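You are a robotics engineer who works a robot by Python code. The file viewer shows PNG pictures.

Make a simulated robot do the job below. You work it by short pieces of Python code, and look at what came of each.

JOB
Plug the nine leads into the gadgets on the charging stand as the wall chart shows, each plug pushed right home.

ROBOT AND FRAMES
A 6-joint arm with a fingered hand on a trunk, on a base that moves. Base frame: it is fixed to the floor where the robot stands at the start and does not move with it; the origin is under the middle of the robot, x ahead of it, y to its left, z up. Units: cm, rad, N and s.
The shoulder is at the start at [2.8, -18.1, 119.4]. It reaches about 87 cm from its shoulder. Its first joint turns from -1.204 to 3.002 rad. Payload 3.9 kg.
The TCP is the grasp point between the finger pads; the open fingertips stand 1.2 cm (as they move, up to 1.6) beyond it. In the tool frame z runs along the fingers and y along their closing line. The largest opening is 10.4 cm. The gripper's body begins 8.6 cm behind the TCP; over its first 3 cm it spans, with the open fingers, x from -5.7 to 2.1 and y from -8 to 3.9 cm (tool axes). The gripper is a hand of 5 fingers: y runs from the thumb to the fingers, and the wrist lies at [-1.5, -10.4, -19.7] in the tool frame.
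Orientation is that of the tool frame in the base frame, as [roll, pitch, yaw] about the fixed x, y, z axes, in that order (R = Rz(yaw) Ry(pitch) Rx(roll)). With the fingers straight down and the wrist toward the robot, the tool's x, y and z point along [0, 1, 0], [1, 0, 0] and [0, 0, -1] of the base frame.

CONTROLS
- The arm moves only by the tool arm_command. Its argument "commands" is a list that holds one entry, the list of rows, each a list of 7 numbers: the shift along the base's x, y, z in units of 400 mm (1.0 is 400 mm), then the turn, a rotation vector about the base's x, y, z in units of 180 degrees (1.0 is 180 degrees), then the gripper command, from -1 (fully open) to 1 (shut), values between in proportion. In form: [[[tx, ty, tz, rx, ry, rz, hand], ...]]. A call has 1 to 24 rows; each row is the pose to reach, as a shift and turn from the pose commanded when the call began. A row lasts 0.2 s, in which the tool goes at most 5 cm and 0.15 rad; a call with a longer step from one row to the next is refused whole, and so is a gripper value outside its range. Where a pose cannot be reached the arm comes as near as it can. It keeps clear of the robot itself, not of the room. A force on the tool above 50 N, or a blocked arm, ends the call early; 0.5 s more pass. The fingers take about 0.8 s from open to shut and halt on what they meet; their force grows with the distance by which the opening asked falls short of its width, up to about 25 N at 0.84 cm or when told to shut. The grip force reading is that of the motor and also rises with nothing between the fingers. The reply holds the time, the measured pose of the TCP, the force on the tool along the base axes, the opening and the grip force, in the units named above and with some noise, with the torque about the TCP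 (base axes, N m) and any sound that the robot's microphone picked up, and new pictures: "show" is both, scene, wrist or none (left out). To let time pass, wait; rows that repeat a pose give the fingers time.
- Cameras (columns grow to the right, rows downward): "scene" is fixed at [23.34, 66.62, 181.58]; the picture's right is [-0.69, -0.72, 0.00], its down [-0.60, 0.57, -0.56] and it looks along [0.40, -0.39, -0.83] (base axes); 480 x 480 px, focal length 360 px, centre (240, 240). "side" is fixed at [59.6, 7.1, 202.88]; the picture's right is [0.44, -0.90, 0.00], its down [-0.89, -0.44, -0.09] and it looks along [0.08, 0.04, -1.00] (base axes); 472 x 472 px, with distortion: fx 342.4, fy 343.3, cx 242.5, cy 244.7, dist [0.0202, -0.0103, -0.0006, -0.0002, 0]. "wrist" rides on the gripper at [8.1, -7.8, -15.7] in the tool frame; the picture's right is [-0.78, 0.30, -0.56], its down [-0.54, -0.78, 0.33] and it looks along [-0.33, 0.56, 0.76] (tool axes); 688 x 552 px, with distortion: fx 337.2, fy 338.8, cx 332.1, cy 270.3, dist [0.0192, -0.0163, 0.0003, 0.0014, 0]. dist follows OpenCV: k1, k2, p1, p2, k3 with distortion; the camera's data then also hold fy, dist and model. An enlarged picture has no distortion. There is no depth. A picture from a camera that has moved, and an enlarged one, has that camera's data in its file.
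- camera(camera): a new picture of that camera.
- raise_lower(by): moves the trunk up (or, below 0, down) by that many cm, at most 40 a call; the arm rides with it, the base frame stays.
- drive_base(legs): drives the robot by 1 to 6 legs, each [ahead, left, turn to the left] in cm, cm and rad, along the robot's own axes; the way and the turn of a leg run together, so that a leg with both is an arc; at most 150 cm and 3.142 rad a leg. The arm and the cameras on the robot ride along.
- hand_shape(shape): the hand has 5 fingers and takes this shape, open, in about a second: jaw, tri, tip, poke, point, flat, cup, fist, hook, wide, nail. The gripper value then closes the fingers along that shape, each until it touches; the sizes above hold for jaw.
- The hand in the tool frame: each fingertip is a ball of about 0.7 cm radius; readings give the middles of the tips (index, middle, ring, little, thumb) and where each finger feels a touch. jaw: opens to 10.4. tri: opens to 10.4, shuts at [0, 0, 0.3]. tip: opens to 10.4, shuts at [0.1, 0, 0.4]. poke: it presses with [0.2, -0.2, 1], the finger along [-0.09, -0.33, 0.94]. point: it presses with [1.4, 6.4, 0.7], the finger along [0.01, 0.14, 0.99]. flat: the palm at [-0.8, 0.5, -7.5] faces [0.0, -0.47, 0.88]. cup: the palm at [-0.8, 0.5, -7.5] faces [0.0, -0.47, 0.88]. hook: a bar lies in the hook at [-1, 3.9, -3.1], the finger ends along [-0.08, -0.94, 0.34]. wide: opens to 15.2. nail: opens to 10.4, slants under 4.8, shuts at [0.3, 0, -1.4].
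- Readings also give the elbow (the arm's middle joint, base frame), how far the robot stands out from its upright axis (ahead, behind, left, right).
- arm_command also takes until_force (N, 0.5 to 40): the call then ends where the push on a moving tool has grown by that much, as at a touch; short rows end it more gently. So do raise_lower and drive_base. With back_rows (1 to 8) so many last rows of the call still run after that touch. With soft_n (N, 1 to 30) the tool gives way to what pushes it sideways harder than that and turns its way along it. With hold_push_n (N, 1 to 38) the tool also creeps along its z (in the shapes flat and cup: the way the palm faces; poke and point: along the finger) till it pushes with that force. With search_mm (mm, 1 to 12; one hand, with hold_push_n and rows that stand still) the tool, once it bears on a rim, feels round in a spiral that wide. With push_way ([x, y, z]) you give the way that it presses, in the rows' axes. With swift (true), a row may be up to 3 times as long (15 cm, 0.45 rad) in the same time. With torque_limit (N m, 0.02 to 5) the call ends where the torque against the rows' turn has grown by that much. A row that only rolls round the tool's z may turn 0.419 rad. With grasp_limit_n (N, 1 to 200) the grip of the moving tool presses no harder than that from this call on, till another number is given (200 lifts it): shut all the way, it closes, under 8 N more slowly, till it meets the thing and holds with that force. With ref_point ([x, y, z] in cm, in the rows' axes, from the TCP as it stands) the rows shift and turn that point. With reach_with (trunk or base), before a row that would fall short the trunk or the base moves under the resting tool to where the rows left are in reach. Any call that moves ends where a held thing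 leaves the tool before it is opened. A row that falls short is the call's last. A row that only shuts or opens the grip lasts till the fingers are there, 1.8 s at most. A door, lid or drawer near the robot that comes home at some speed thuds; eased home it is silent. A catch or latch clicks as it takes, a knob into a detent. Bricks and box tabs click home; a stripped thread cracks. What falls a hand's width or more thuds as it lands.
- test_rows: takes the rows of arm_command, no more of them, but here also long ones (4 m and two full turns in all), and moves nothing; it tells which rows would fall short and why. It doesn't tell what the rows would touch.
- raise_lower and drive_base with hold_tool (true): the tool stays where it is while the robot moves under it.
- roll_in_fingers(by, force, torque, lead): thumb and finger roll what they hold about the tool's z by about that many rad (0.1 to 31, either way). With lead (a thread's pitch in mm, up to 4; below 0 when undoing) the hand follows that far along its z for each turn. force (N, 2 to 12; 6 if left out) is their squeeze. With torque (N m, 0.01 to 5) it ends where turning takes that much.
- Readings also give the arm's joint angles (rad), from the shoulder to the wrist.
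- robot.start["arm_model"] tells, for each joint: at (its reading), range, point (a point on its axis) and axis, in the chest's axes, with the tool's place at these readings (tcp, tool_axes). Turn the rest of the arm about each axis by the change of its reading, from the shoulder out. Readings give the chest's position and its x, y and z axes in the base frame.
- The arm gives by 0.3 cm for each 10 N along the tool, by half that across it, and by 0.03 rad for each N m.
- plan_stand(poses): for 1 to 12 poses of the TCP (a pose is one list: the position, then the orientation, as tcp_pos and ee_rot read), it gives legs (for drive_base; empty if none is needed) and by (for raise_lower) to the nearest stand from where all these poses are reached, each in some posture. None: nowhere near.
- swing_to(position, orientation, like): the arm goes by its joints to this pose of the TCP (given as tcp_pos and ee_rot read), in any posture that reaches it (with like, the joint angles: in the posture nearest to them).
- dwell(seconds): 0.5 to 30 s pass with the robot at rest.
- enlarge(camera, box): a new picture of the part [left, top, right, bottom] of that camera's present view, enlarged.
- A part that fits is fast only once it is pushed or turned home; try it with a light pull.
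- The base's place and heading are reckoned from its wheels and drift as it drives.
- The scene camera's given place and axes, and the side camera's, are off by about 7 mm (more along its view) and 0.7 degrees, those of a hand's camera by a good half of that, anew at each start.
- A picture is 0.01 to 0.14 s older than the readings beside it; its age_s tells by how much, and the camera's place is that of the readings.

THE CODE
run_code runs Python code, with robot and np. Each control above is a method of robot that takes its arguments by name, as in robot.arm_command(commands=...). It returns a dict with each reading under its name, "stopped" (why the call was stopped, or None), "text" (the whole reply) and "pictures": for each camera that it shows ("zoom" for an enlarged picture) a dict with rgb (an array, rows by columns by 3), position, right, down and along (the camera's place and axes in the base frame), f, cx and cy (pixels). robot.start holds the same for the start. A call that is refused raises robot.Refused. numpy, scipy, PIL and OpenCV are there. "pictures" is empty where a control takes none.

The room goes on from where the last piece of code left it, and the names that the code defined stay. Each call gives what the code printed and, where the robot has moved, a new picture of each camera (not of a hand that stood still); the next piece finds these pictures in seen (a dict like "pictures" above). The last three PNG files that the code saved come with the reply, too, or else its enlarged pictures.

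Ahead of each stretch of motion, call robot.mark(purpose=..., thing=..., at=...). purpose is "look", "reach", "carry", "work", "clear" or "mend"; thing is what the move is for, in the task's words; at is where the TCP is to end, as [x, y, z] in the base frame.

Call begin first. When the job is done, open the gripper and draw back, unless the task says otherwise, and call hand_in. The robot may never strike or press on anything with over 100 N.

Request:
begin()

```text
The code runs in /workdir/runs/start0.
clock: 0.0
tcp_pos: [45.84, -37.18, 106.38]
ee_rot: [-3.141, 0.0, 1.573]
ft_force: [1.0, 0.2, 1.1]
moment: [-0.01, -0.02, -0.04]
gripper_width: 10.36
finger_force: 0.1
shape: jaw
fingertips: [[0.57, 5.79, 0.26], [-1.18, 5.88, 0.33], [-2.78, 5.86, 0.07], [-4.26, 5.7, -1.85], [0.03, -5.93, 0.2]]
joint angles: [0.539, 1.021, 0.0, 2.213, 1.019, -1.744, 0.543]
elbow: [13.31, -46.33, 105.43]
trunk travel left (down, up): [-30.0, 15.7]
robot x, y, heading: [0.14, -0.12, -0.003]
stands out: [53.4, 28.4, 28.4, 54.8]
chest position: [-1.06, -0.31, 119.67]
chest axes: [[0.9977, 0.0002, -0.0672], [0.0, 1.0, 0.0036], [0.0672, -0.0036, 0.9977]]
at 0 s; pictures: scene, wrist, side
```

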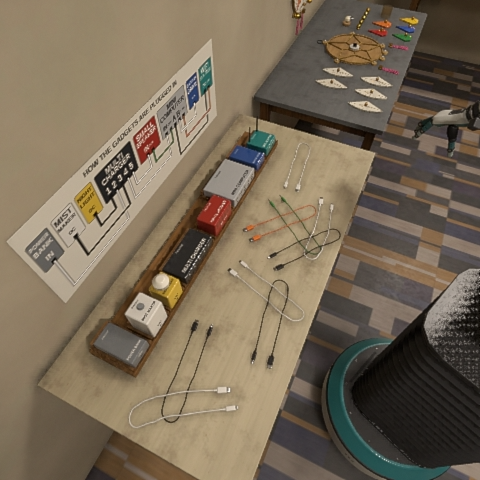

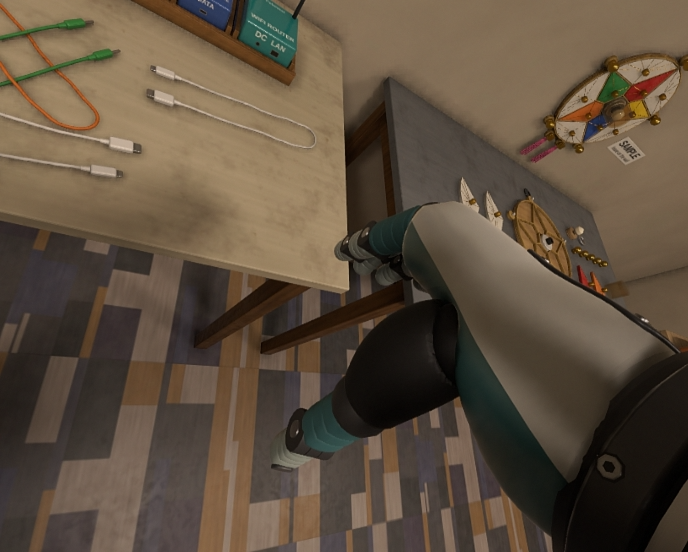

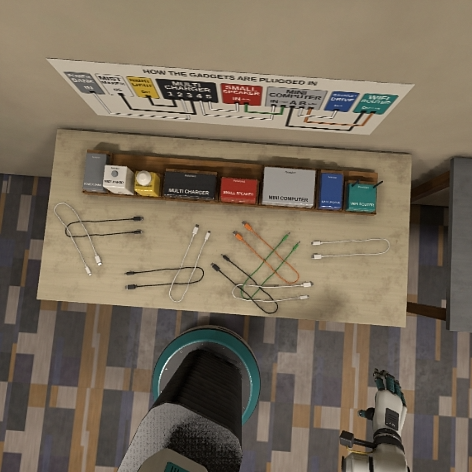

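```python
import numpy as np, json
from PIL import Image
print(robot.start.keys())
print(robot.start['arm_model'])
for k,v in robot.start['pictures'].items():
    print(k,{a:(b if a!='rgb' else b.shape) for a,b in v.items()})
r=robot.enlarge(camera='scene',box=[0,130,150,310])
print(r['text'])
Image.fromarray(r['pictures']['zoom']['rgb']).save('a.png')
print({a:(b if a!='rgb' else b.shape) for a,b in r['pictures']['zoom'].items()})
r=robot.enlarge(camera='scene',box=[90,30,230,200])
Image.fromarray(r['pictures']['zoom']['rgb']).save('b.png')
r=robot.enlarge(camera='side',box=[40,50,230,160])
Image.fromarray(r['pictures']['zoom']['rgb']).save('c.png')
```

```text
dict_keys(['stopped', 'text', 'clock', 'tcp_pos', 'ee_rot', 'ft_force', 'moment', 'gripper_width', 'finger_force', 'shape', 'fingertips', 'joint angles', 'elbow', 'trunk travel left (down, up)', 'robot x, y, heading', 'stands out', 'chest position', 'chest axes', 'pictures', 'arm_model'])
{'at': [0.53913, 1.02084, 0.0, 2.21325, 1.01857, -1.74358, 0.54315], 'range': [[-1.15192, 2.96706], [-0.40143, 2.56563], [0.0, 0.0], [0.03491, 2.51327], [-2.86234, 2.86234], [-2.00713, 2.00713], [-3.00197, 3.00197]], 'point': [[3.88, -10.73, 0.14], [3.88, -17.7, 0.17], [6.54, -26.18, -4.25], [15.33, -45.97, -13.03], [22.6, -43.03, -6.6], [35.85, -37.73, 9.5], [39.45, -37.76, 5.34]], 'axis': [[-0.0002, -1.0, 0.0036], [-0.8577, -0.0016, -0.5142], [0.0, 0.0, 0.0], [-0.4385, -0.5199, 0.7331], [0.5257, 0.5132, 0.6784], [0.3906, -0.8541, 0.3434], [0.654, -0.005, -0.7564]], 'slides': [False, False, False, False, False, False, False], 'tcp': [47.59, -36.35, -9.48], 'tool_axes': [[0.0005, 1.0, -0.0062], [0.9977, -0.0001, 0.0671], [0.0671, -0.0063, -0.9977]]}
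scene {'position': array([ 23.34,  66.62, 181.58]), 'right': array([-0.6934, -0.7205,  0.    ]), 'down': array([-0.5972,  0.5748, -0.5594]), 'along': array([ 0.4031, -0.3879, -0.8289]), 'f': 359.6, 'cx': 240.0, 'cy': 240.0, 'age_s': 0.049, 'rgb': (480, 480, 3)}
wrist {'position': array([ 38.18, -28.98, 122.34]), 'right': array([ 0.2966, -0.7756,  0.5572]), 'down': array([-0.7775, -0.535 , -0.3308]), 'along': array([ 0.5545, -0.3351, -0.7617]), 'f': 337.2, 'cx': 332.1, 'cy': 270.3, 'fy': 338.8, 'dist': array([ 0.0192, -0.0163,  0.0003,  0.0014,  0.    ]), 'model': 'radial', 'age_s': 0.044, 'rgb': (552, 688, 3)}
side {'position': array([ 59.6 ,   7.1 , 202.88]), 'right': array([ 0.4399, -0.898 ,  0.    ]), 'down': array([-0.8945, -0.4382, -0.0888]), 'along': array([ 0.0797,  0.039 , -0.9961]), 'f': 342.4, 'cx': 242.5, 'cy': 244.7, 'fy': 343.3, 'dist': array([ 0.0202, -0.0103, -0.0006, -0.0002,  0.    ]), 'model': 'radial', 'age_s': 0.023, 'rgb': (472, 472, 3)}
2.67 times; it has an f, cx and cy of its own
{'position': array([ 23.34,  66.62, 181.58]), 'right': array([-0.6934, -0.7205,  0.    ]), 'down': array([-0.5972,  0.5748, -0.5594]), 'along': array([ 0.4031, -0.3879, -0.8289]), 'f': 958.9, 'cx': 640.0, 'cy': 293.3, 'age_s': 0.049, 'rgb': (480, 480, 3)}
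at 0 s; pictures: a.png, b.png, c.png
```

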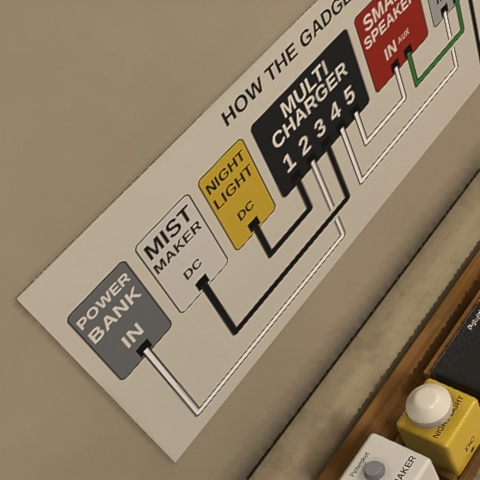

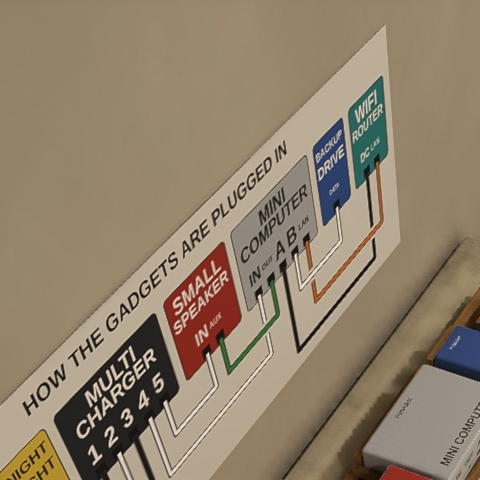

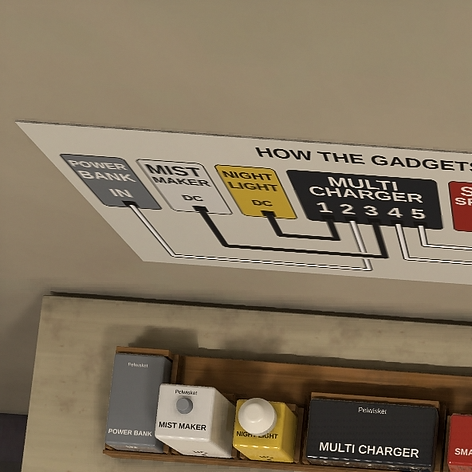

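```python
def zoom(cam,box,name=None,scale=1):
    r=robot.enlarge(camera=cam,box=box)
    p=r['pictures']['zoom']
    if name:
        im=Image.fromarray(p['rgb'])
        if scale!=1: im=im.resize((int(im.width*scale),int(im.height*scale)),Image.LANCZOS)
        im.save(name)
    return p
zoom('side',[200,60,330,190],'a.png',2)
zoom('side',[290,70,420,200],'b.png',2)
zoom('side',[130,60,260,190],'c.png',2)
```

```text
at 0 s; pictures: a.png, b.png, c.png
```

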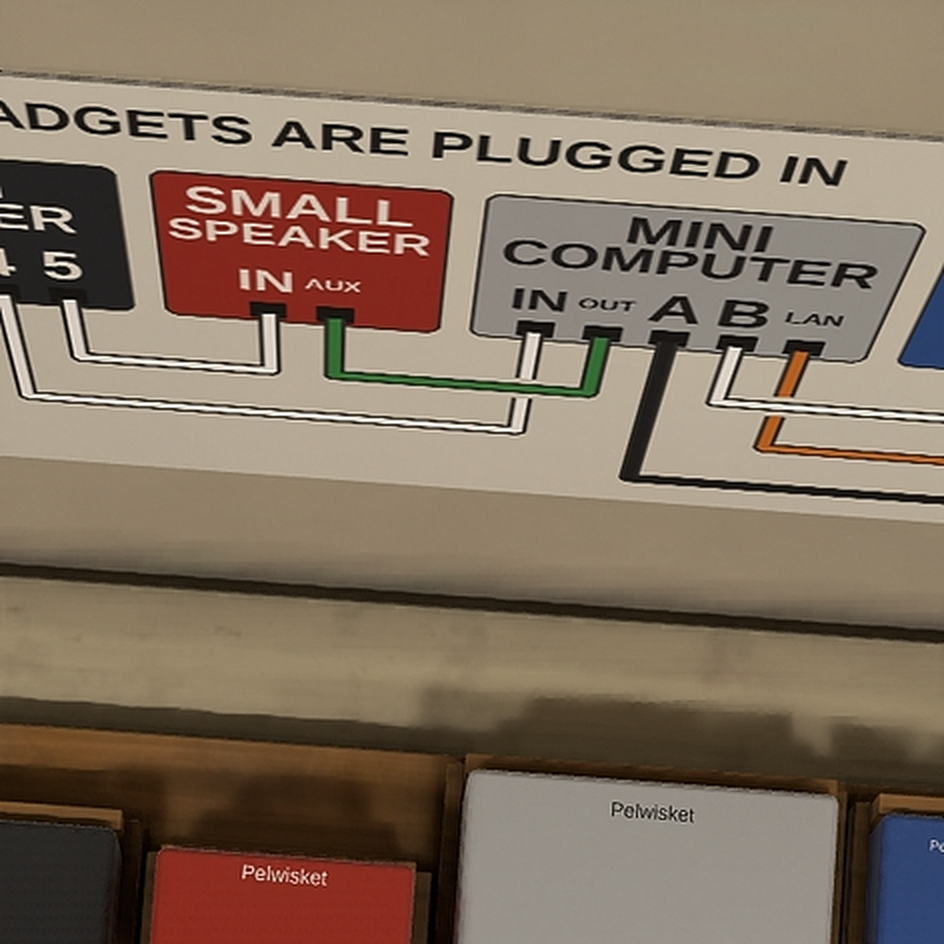

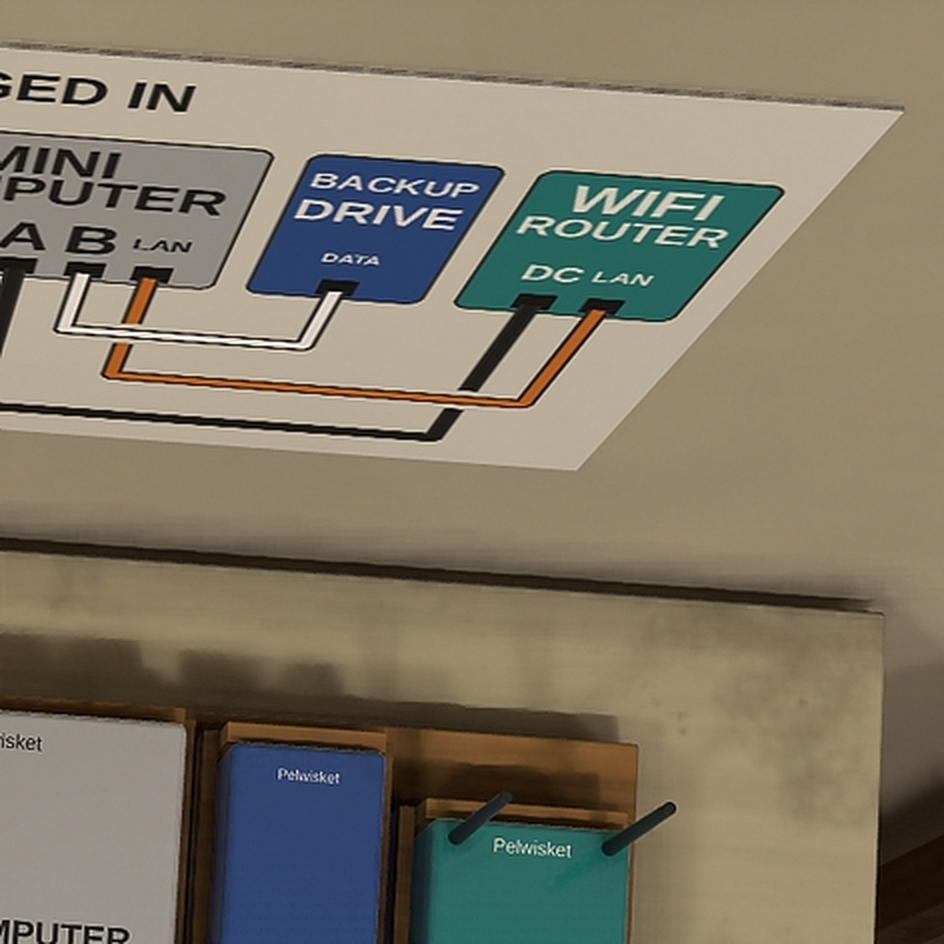

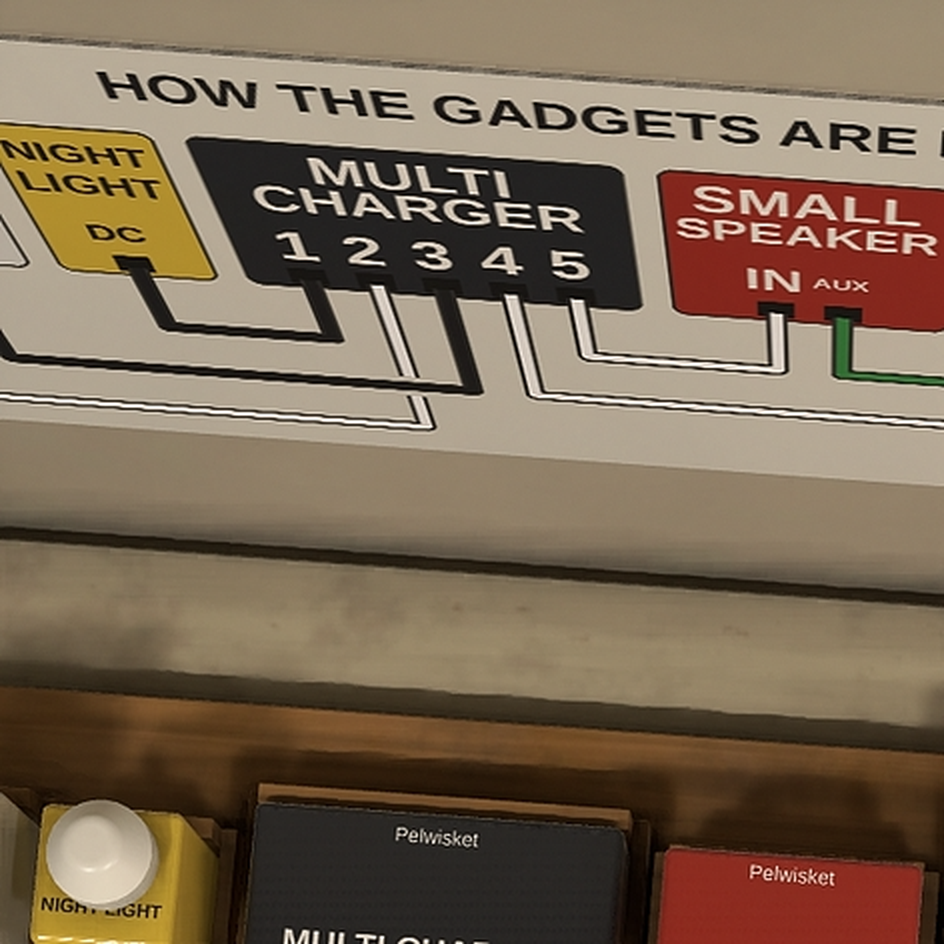

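```python
zoom('side',[40,185,160,305],'a.png',2)
zoom('side',[115,205,235,325],'b.png',2)
zoom('side',[205,205,325,325],'c.png',2)
```

```text
at 0 s; pictures: a.png, b.png, c.png
```

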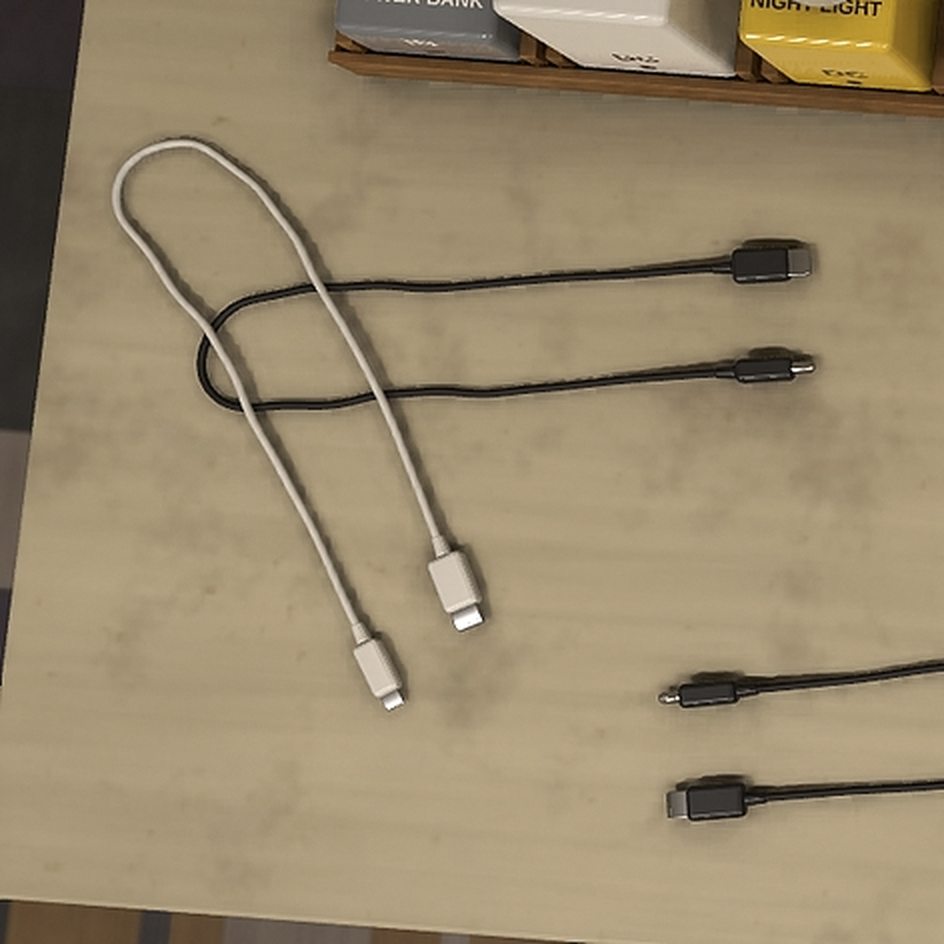

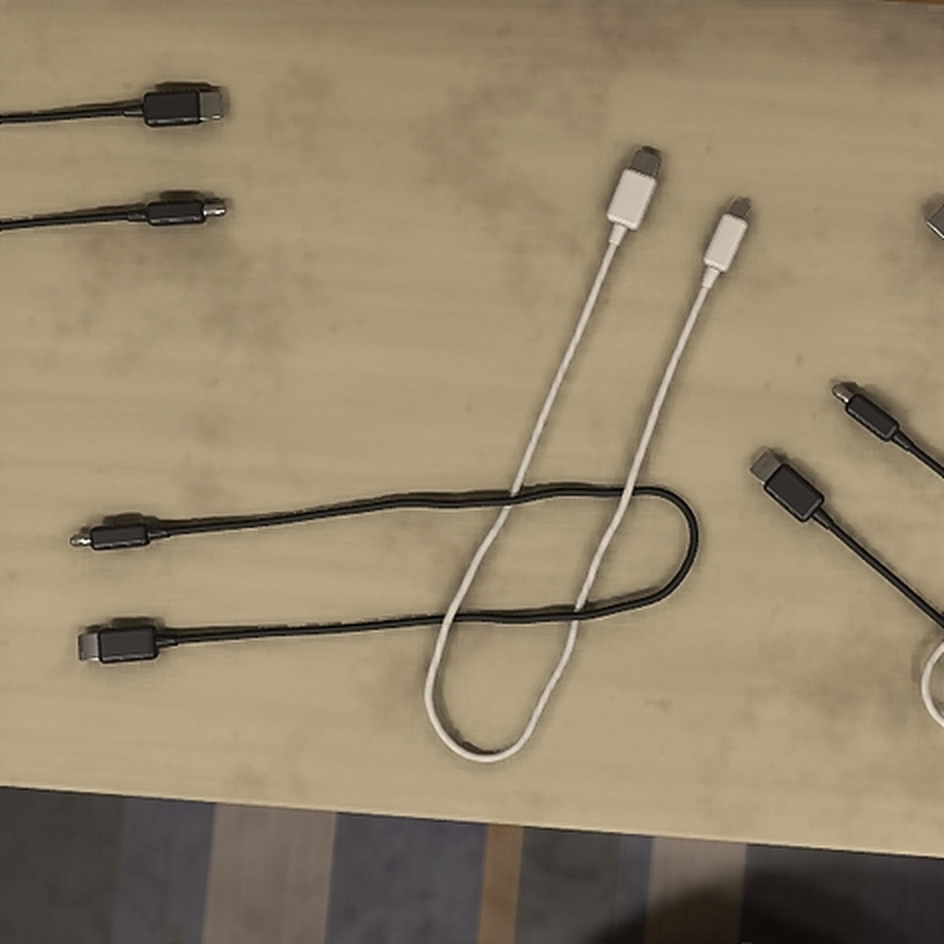

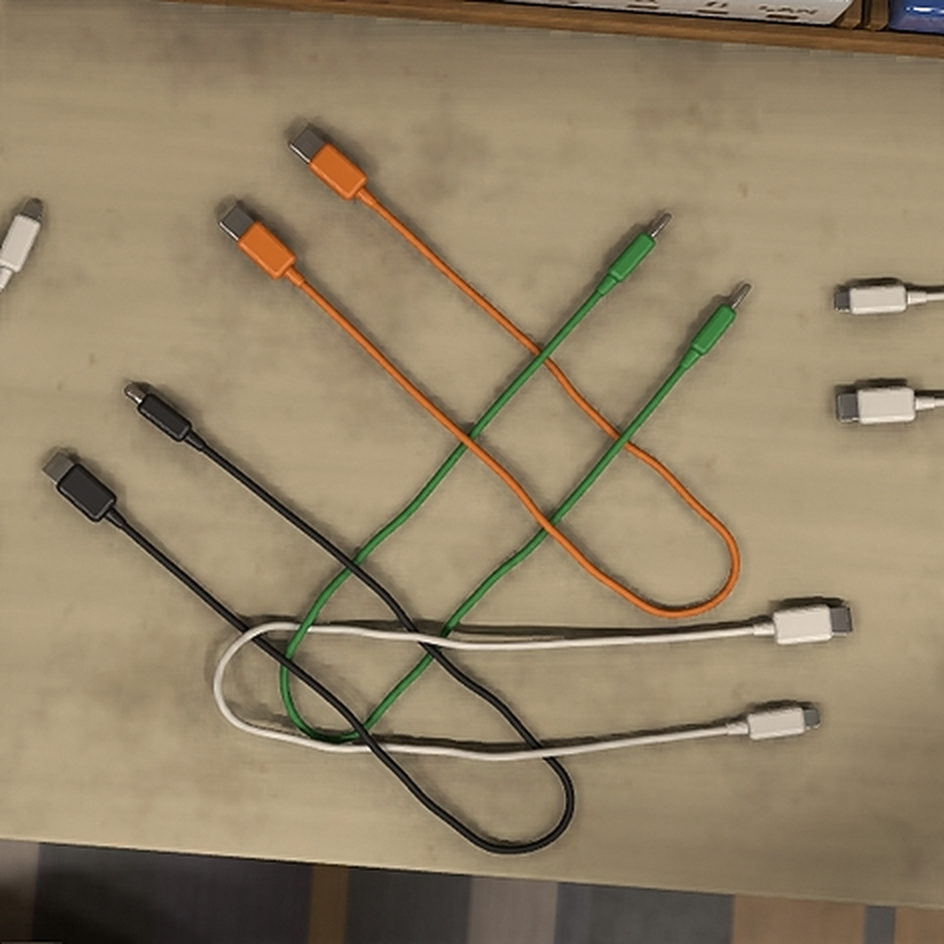

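```python
zoom('scene',[160,220,240,300],'a.png',2)
zoom('scene',[110,270,200,380],'b.png',2)
zoom('scene',[200,130,290,230],'c.png',2)
```

```text
at 0 s; pictures: a.png, b.png, c.png
```

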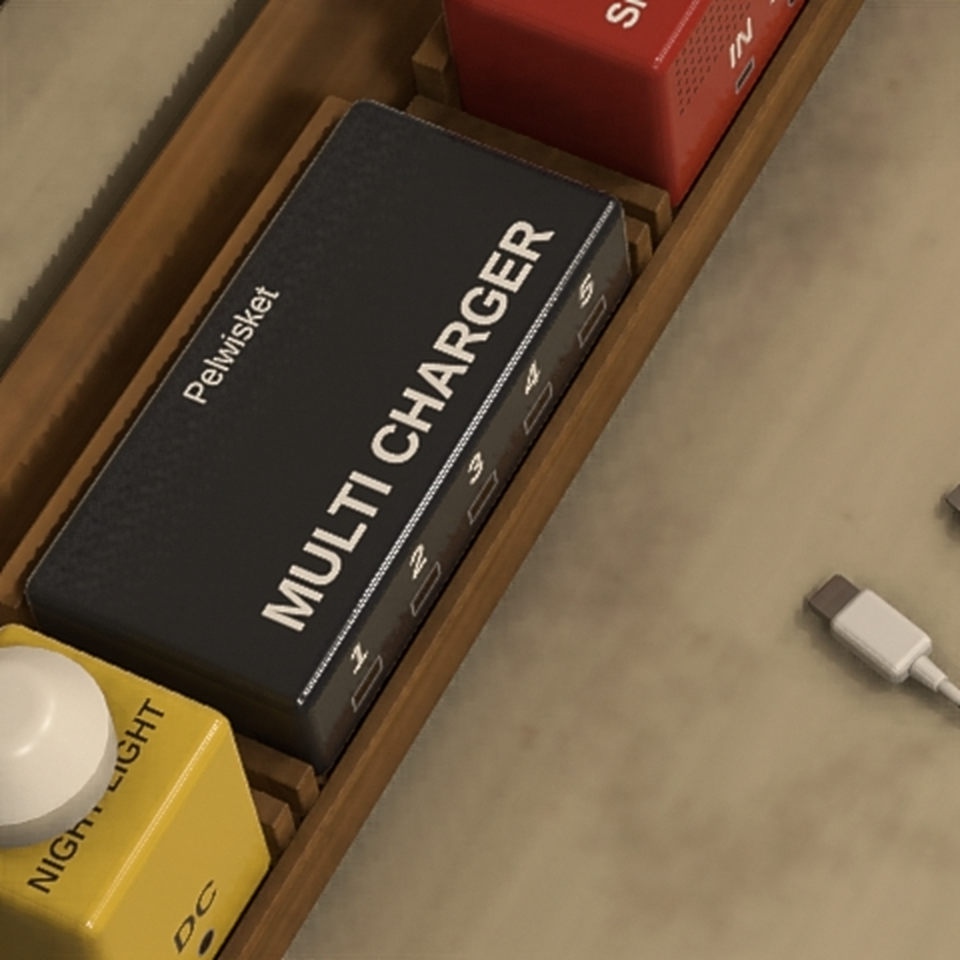

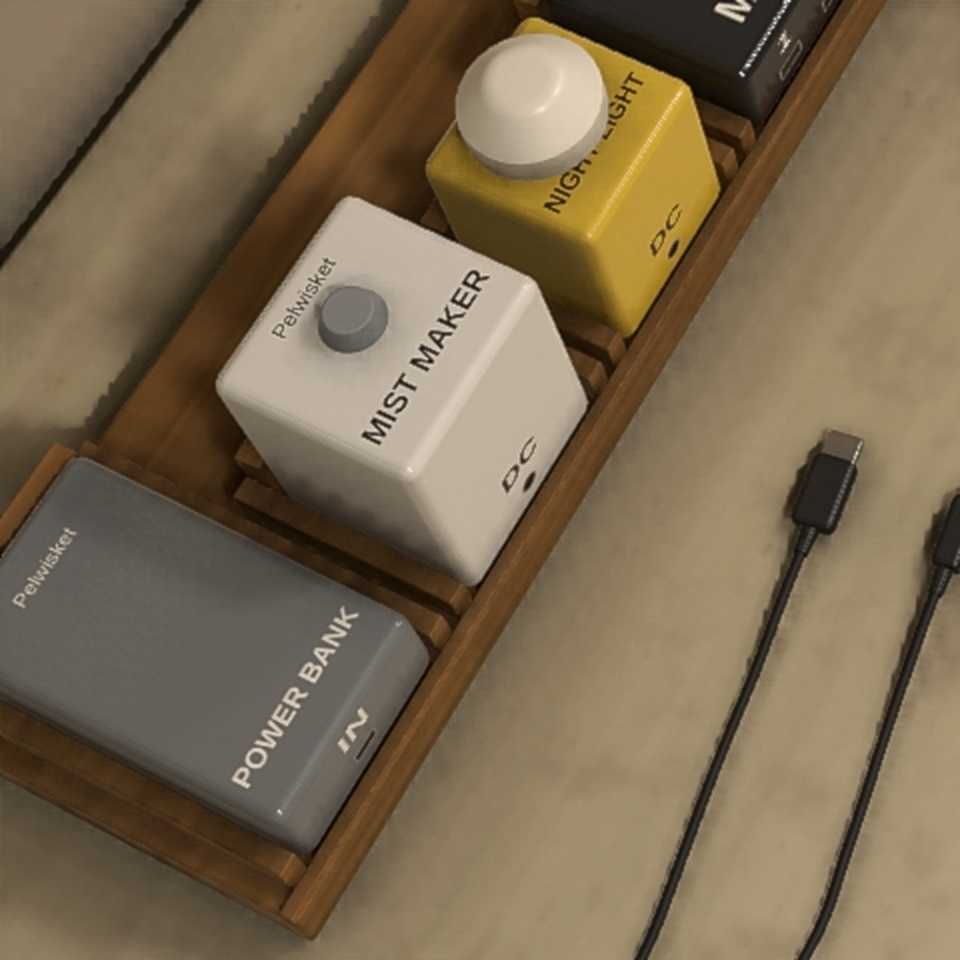

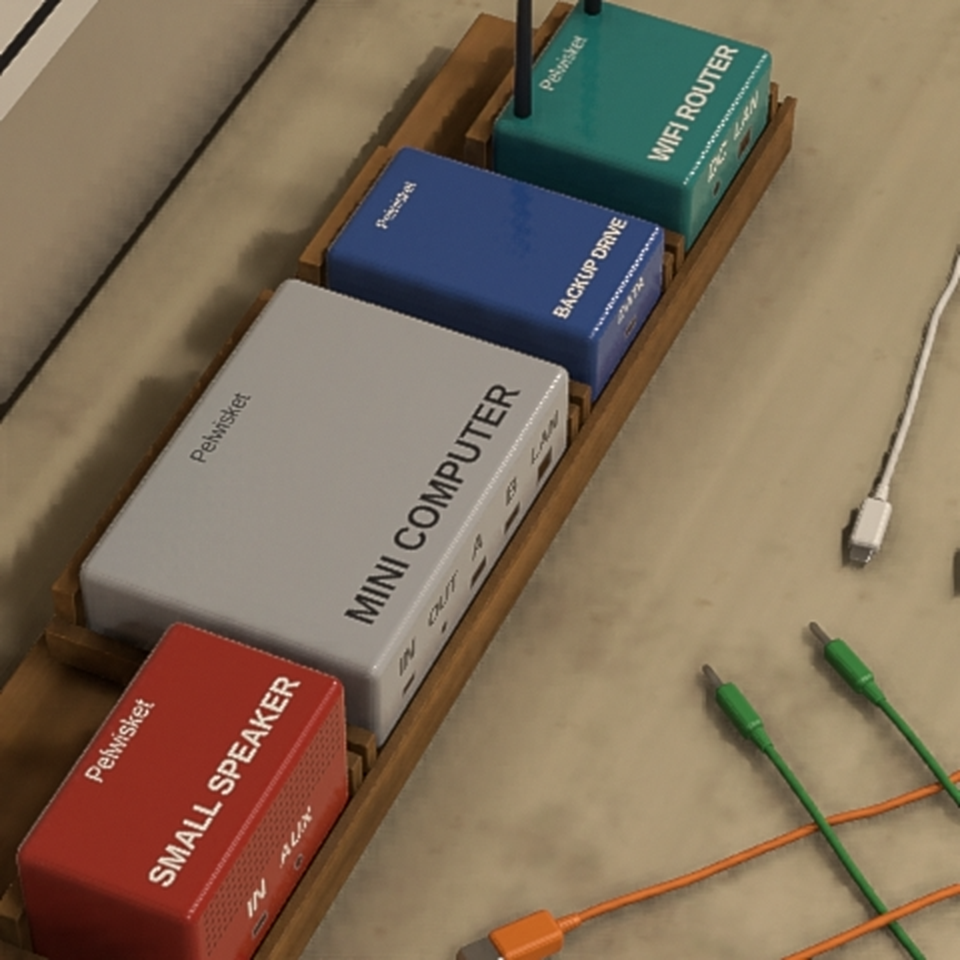

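```python
zoom('wrist',[180,0,330,120],'a.png',1.5)
zoom('wrist',[50,0,200,190],'b.png',1.5)
zoom('side',[295,195,415,315],'c.png',2)
```

```text
at 0 s; pictures: a.png, b.png, c.png
```

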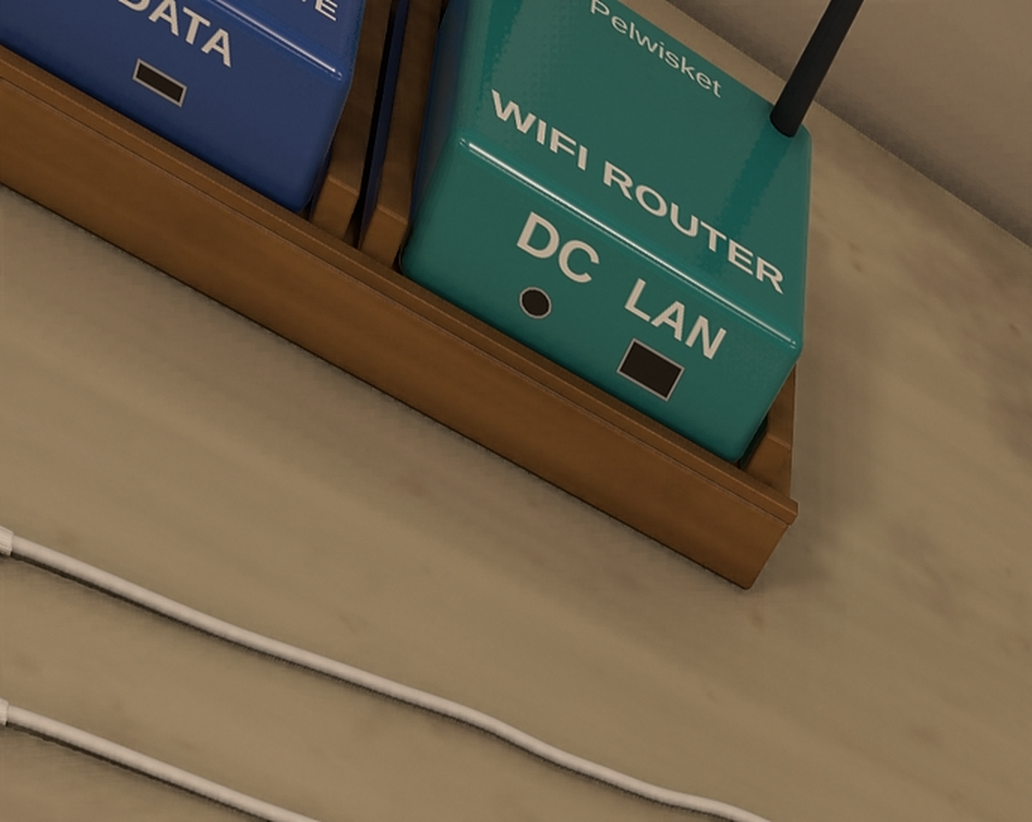

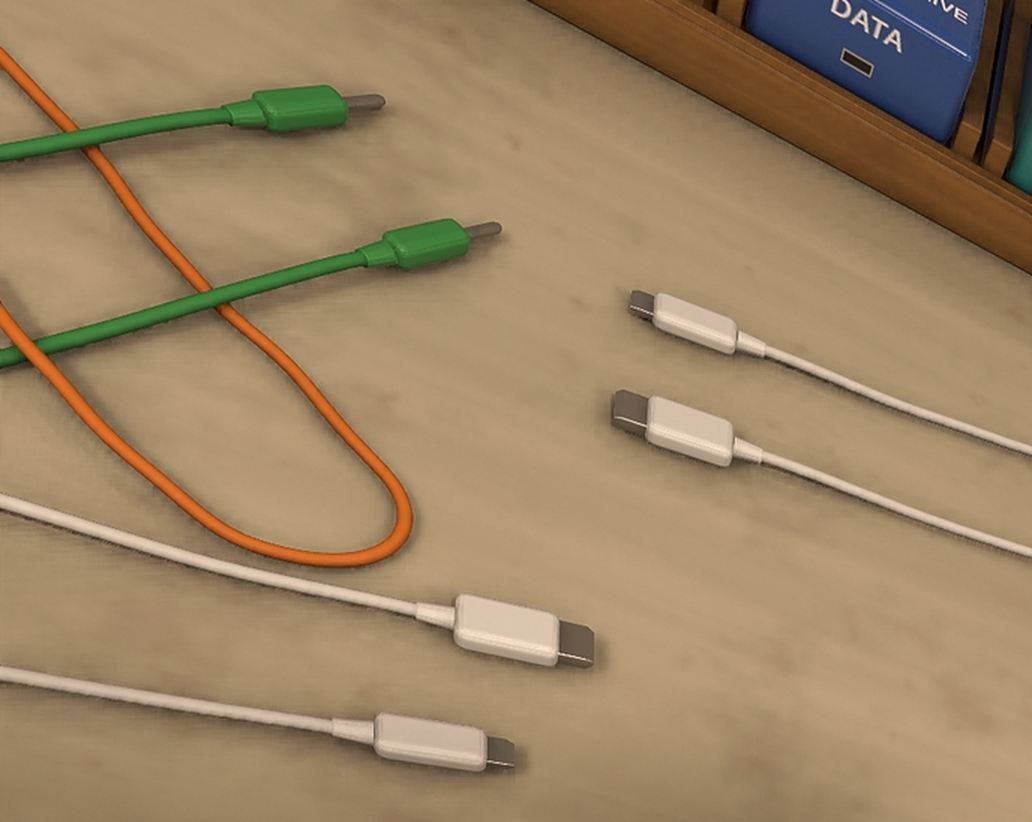

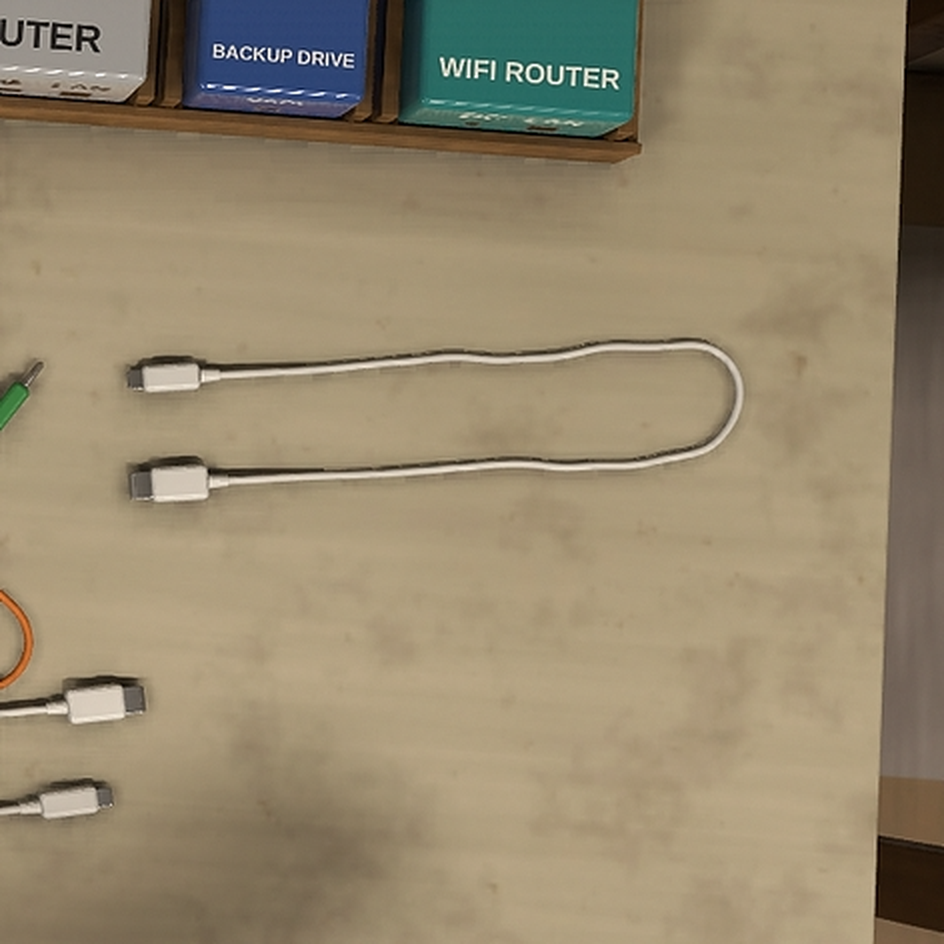

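```python
import cv2
from scipy.spatial.transform import Rotation as Rot
from scipy.optimize import least_squares
np.set_printoptions(precision=3,suppress=True,linewidth=160)
def camR(p):
    R=np.array([p['right'],p['down'],p['along']]).T
    u,s,vt=np.linalg.svd(R); return u@vt
def Kd(p):
    K=np.array([[p['f'],0,p['cx']],[0,p.get('fy',p['f']),p['cy']],[0,0,1.]])
    return K,np.array(p.get('dist',np.zeros(5)),float)
def ray(p,uv):
    K,d=Kd(p)
    n=cv2.undistortPoints(np.array([[uv]],float),K,d)[0,0]
    v=camR(p)@np.array([n[0],n[1],1.]); return np.array(p['position'],float),v/np.linalg.norm(v)
def proj(p,X):
    K,d=Kd(p); X=np.atleast_2d(np.array(X,float))
    c=(X-p['position'])@camR(p)
    return cv2.projectPoints(c,np.zeros(3),np.zeros(3),K,d)[0][:,0]
def tri(obs):
    A=np.zeros((3,3));b=np.zeros(3);rs=[ray(p,uv) for p,uv in obs]
    for o,v in rs:
        M=np.eye(3)-np.outer(v,v);A+=M;b+=M@o
    X=np.linalg.solve(A,b)
    return X,[round(float(np.linalg.norm(np.cross(X-o,v))),2) for o,v in rs]
def onz(p,uv,z):
    o,v=ray(p,uv); return o+v*(z-o[2])/v[2]
P0=robot.start['pictures']
sc,sd,wr=P0['scene'],P0['side'],P0['wrist']
print(tri([(sc,(39,384)),(sd,(56,128))]))
print(tri([(sc,(375,153)),(sd,(406,326)),(wr,(349,291))]))
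print(tri([(sc,(238,115)),(sd,(411,155)),(wr,(342,44))]))
print(tri([(sc,(375,153)),(sd,(406,326))]))
print(tri([(sc,(375,153)),(wr,(349,291))]))
print(tri([(sd,(406,326)),(wr,(349,291))]))
zoom('side',[110,205,170,305],'a.png',2)
zoom('side',[195,222,275,302],'b.png',2)
zoom('scene',[180,300,280,400],'c.png',2)
```

```text
(array([76.817, 90.649, 81.443]), [1.1, 1.1])
(array([ 68.243, -53.269,  77.574]), [1.72, 0.95, 0.84])
(array([125.555, -29.195,  78.818]), [1.92, 1.14, 0.88])
(array([ 68.417, -55.285,  74.957]), [1.12, 1.12])
(array([ 66.315, -51.117,  80.086]), [0.98, 0.98])
(array([ 69.197, -53.282,  77.578]), [0.14, 0.14])
at 0 s; pictures: a.png, b.png, c.png
```

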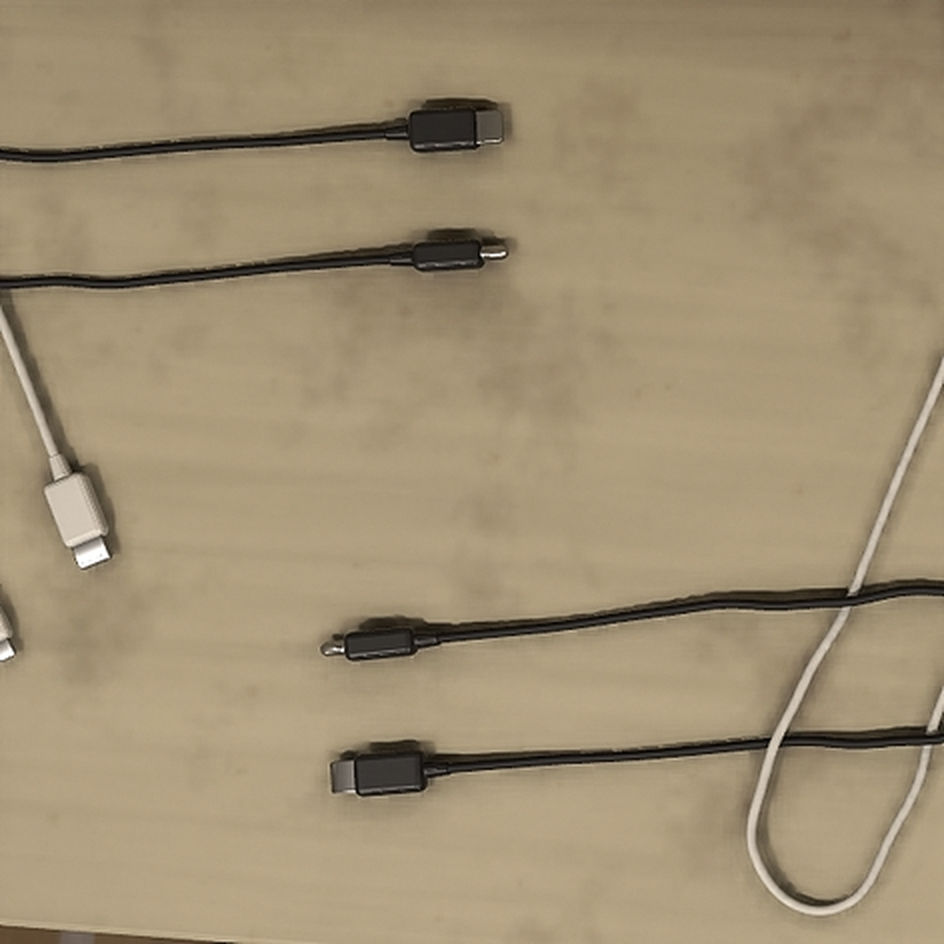

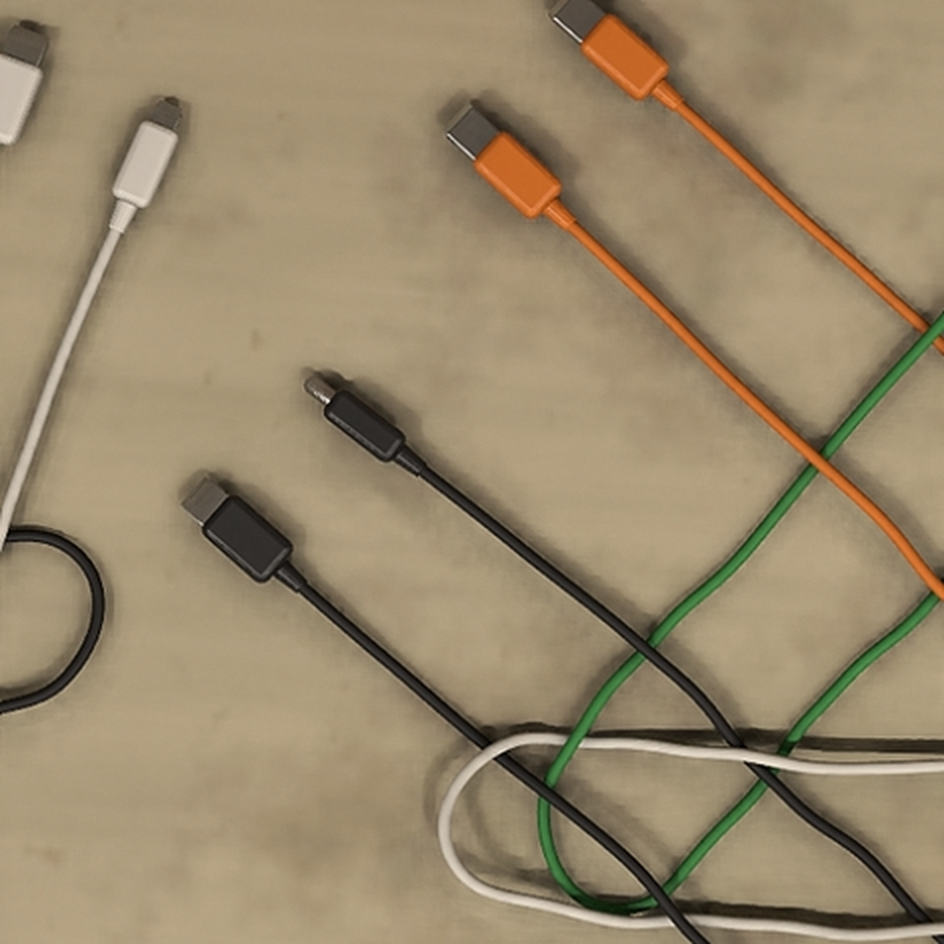

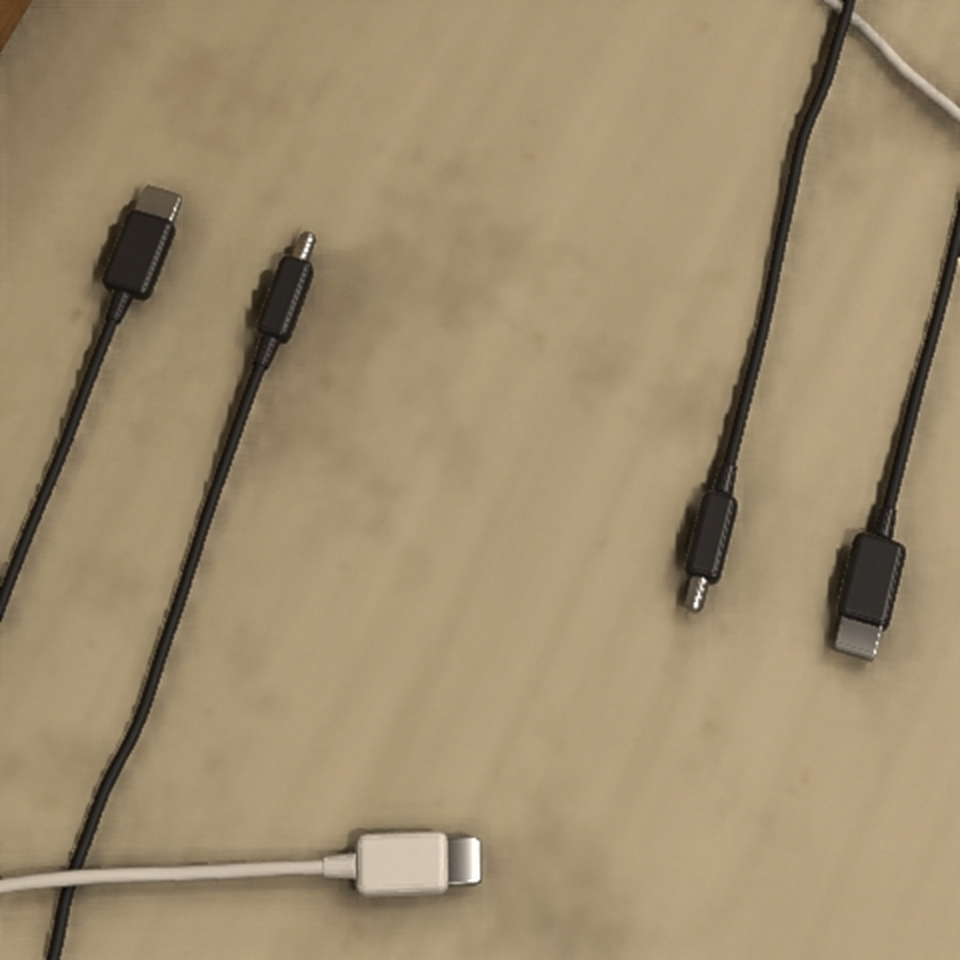

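```python
def mosaic(cam,box,S=6,base=None):
    p0=base or P0[cam]
    H,W=p0['rgb'].shape[:2]
    tw,th=W/S,H/S
    l,t,r_,b=box
    ow,oh=int((r_-l)*S),int((b-t)*S)
    f=p0['f']*S; cx=(p0['cx']-l)*S; cy=(p0['cy']-t)*S
    acc=np.zeros((oh,ow,3),np.float32); wt=np.zeros((oh,ow),np.float32)
    nx=max(1,int(np.ceil((r_-l-tw)/(tw*0.88)))+1); ny=max(1,int(np.ceil((b-t-th)/(th*0.88)))+1)
    ps=[]
    for x0 in np.linspace(l,max(l,r_-tw),nx):
        for y0 in np.linspace(t,max(t,b-th),ny):
            bx=[int(round(x0)),int(round(y0)),min(W,int(round(x0))+int(np.ceil(tw))),min(H,int(round(y0))+int(np.ceil(th)))]
            p=robot.enlarge(camera=cam,box=bx)['pictures']['zoom']; ps.append(p)
            s=f/p['f']; sy=f/p.get('fy',p['f'])
            M=np.array([[s,0,cx-s*p['cx']],[0,sy,cy-sy*p['cy']]])
            h,w=p['rgb'].shape[:2]
            ww=np.minimum.outer(np.minimum(np.arange(h),np.arange(h)[::-1]),np.minimum(np.arange(w),np.arange(w)[::-1])).astype(np.float32).clip(0,20)+1e-3
            im=cv2.warpAffine(p['rgb'].astype(np.float32),M,(ow,oh),flags=cv2.INTER_CUBIC,borderMode=cv2.BORDER_REPLICATE)
            w2=cv2.warpAffine(ww,M,(ow,oh))
            acc+=im*w2[...,None]; wt+=w2
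    out=dict(position=ps[0]['position'],right=ps[0]['right'],down=ps[0]['down'],along=ps[0]['along'],f=f,cx=cx,cy=cy,rgb=(acc/np.maximum(wt,1e-6)[...,None]).clip(0,255).astype(np.uint8))
    return out
import time
t0=time.time()
p=zoom('side',[100,100,179,179]); print({a:(b if a!='rgb' else b.shape) for a,b in p.items()}, time.time()-t0)
p=zoom('wrist',[100,100,215,192]); print({a:(b if a!='rgb' else b.shape) for a,b in p.items()}, time.time()-t0)
Msd=mosaic('side',[25,110,425,340]); print(time.time()-t0)
Msc=mosaic('scene',[25,100,390,480]); print(time.time()-t0)
Mwr=mosaic('wrist',[0,0,360,300],S=4); print(time.time()-t0)
Image.fromarray(Msd['rgb']).save('a.png');Image.fromarray(Msc['rgb']).save('b.png');Image.fromarray(Mwr['rgb']).save('c.png')
```

```text
{'position': array([ 59.6 ,   7.1 , 202.88]), 'right': array([ 0.44 , -0.898,  0.   ]), 'down': array([-0.894, -0.438, -0.089]), 'along': array([ 0.08 ,  0.039, -0.996]), 'f': 2053.0, 'cx': 850.7, 'cy': 862.0, 'age_s': 0.023, 'rgb': (472, 472, 3)} 1.007396936416626
{'position': array([ 38.18, -28.98, 122.34]), 'right': array([ 0.297, -0.776,  0.557]), 'down': array([-0.777, -0.535, -0.331]), 'along': array([ 0.554, -0.335, -0.762]), 'f': 2018.6, 'cx': 1387.4, 'cy': 1012.5, 'age_s': 0.044, 'rgb': (548, 688, 3)} 1.8768999576568604
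28.746487617492676
69.18161821365356
79.38709688186646
at 0 s; pictures: c.png
```

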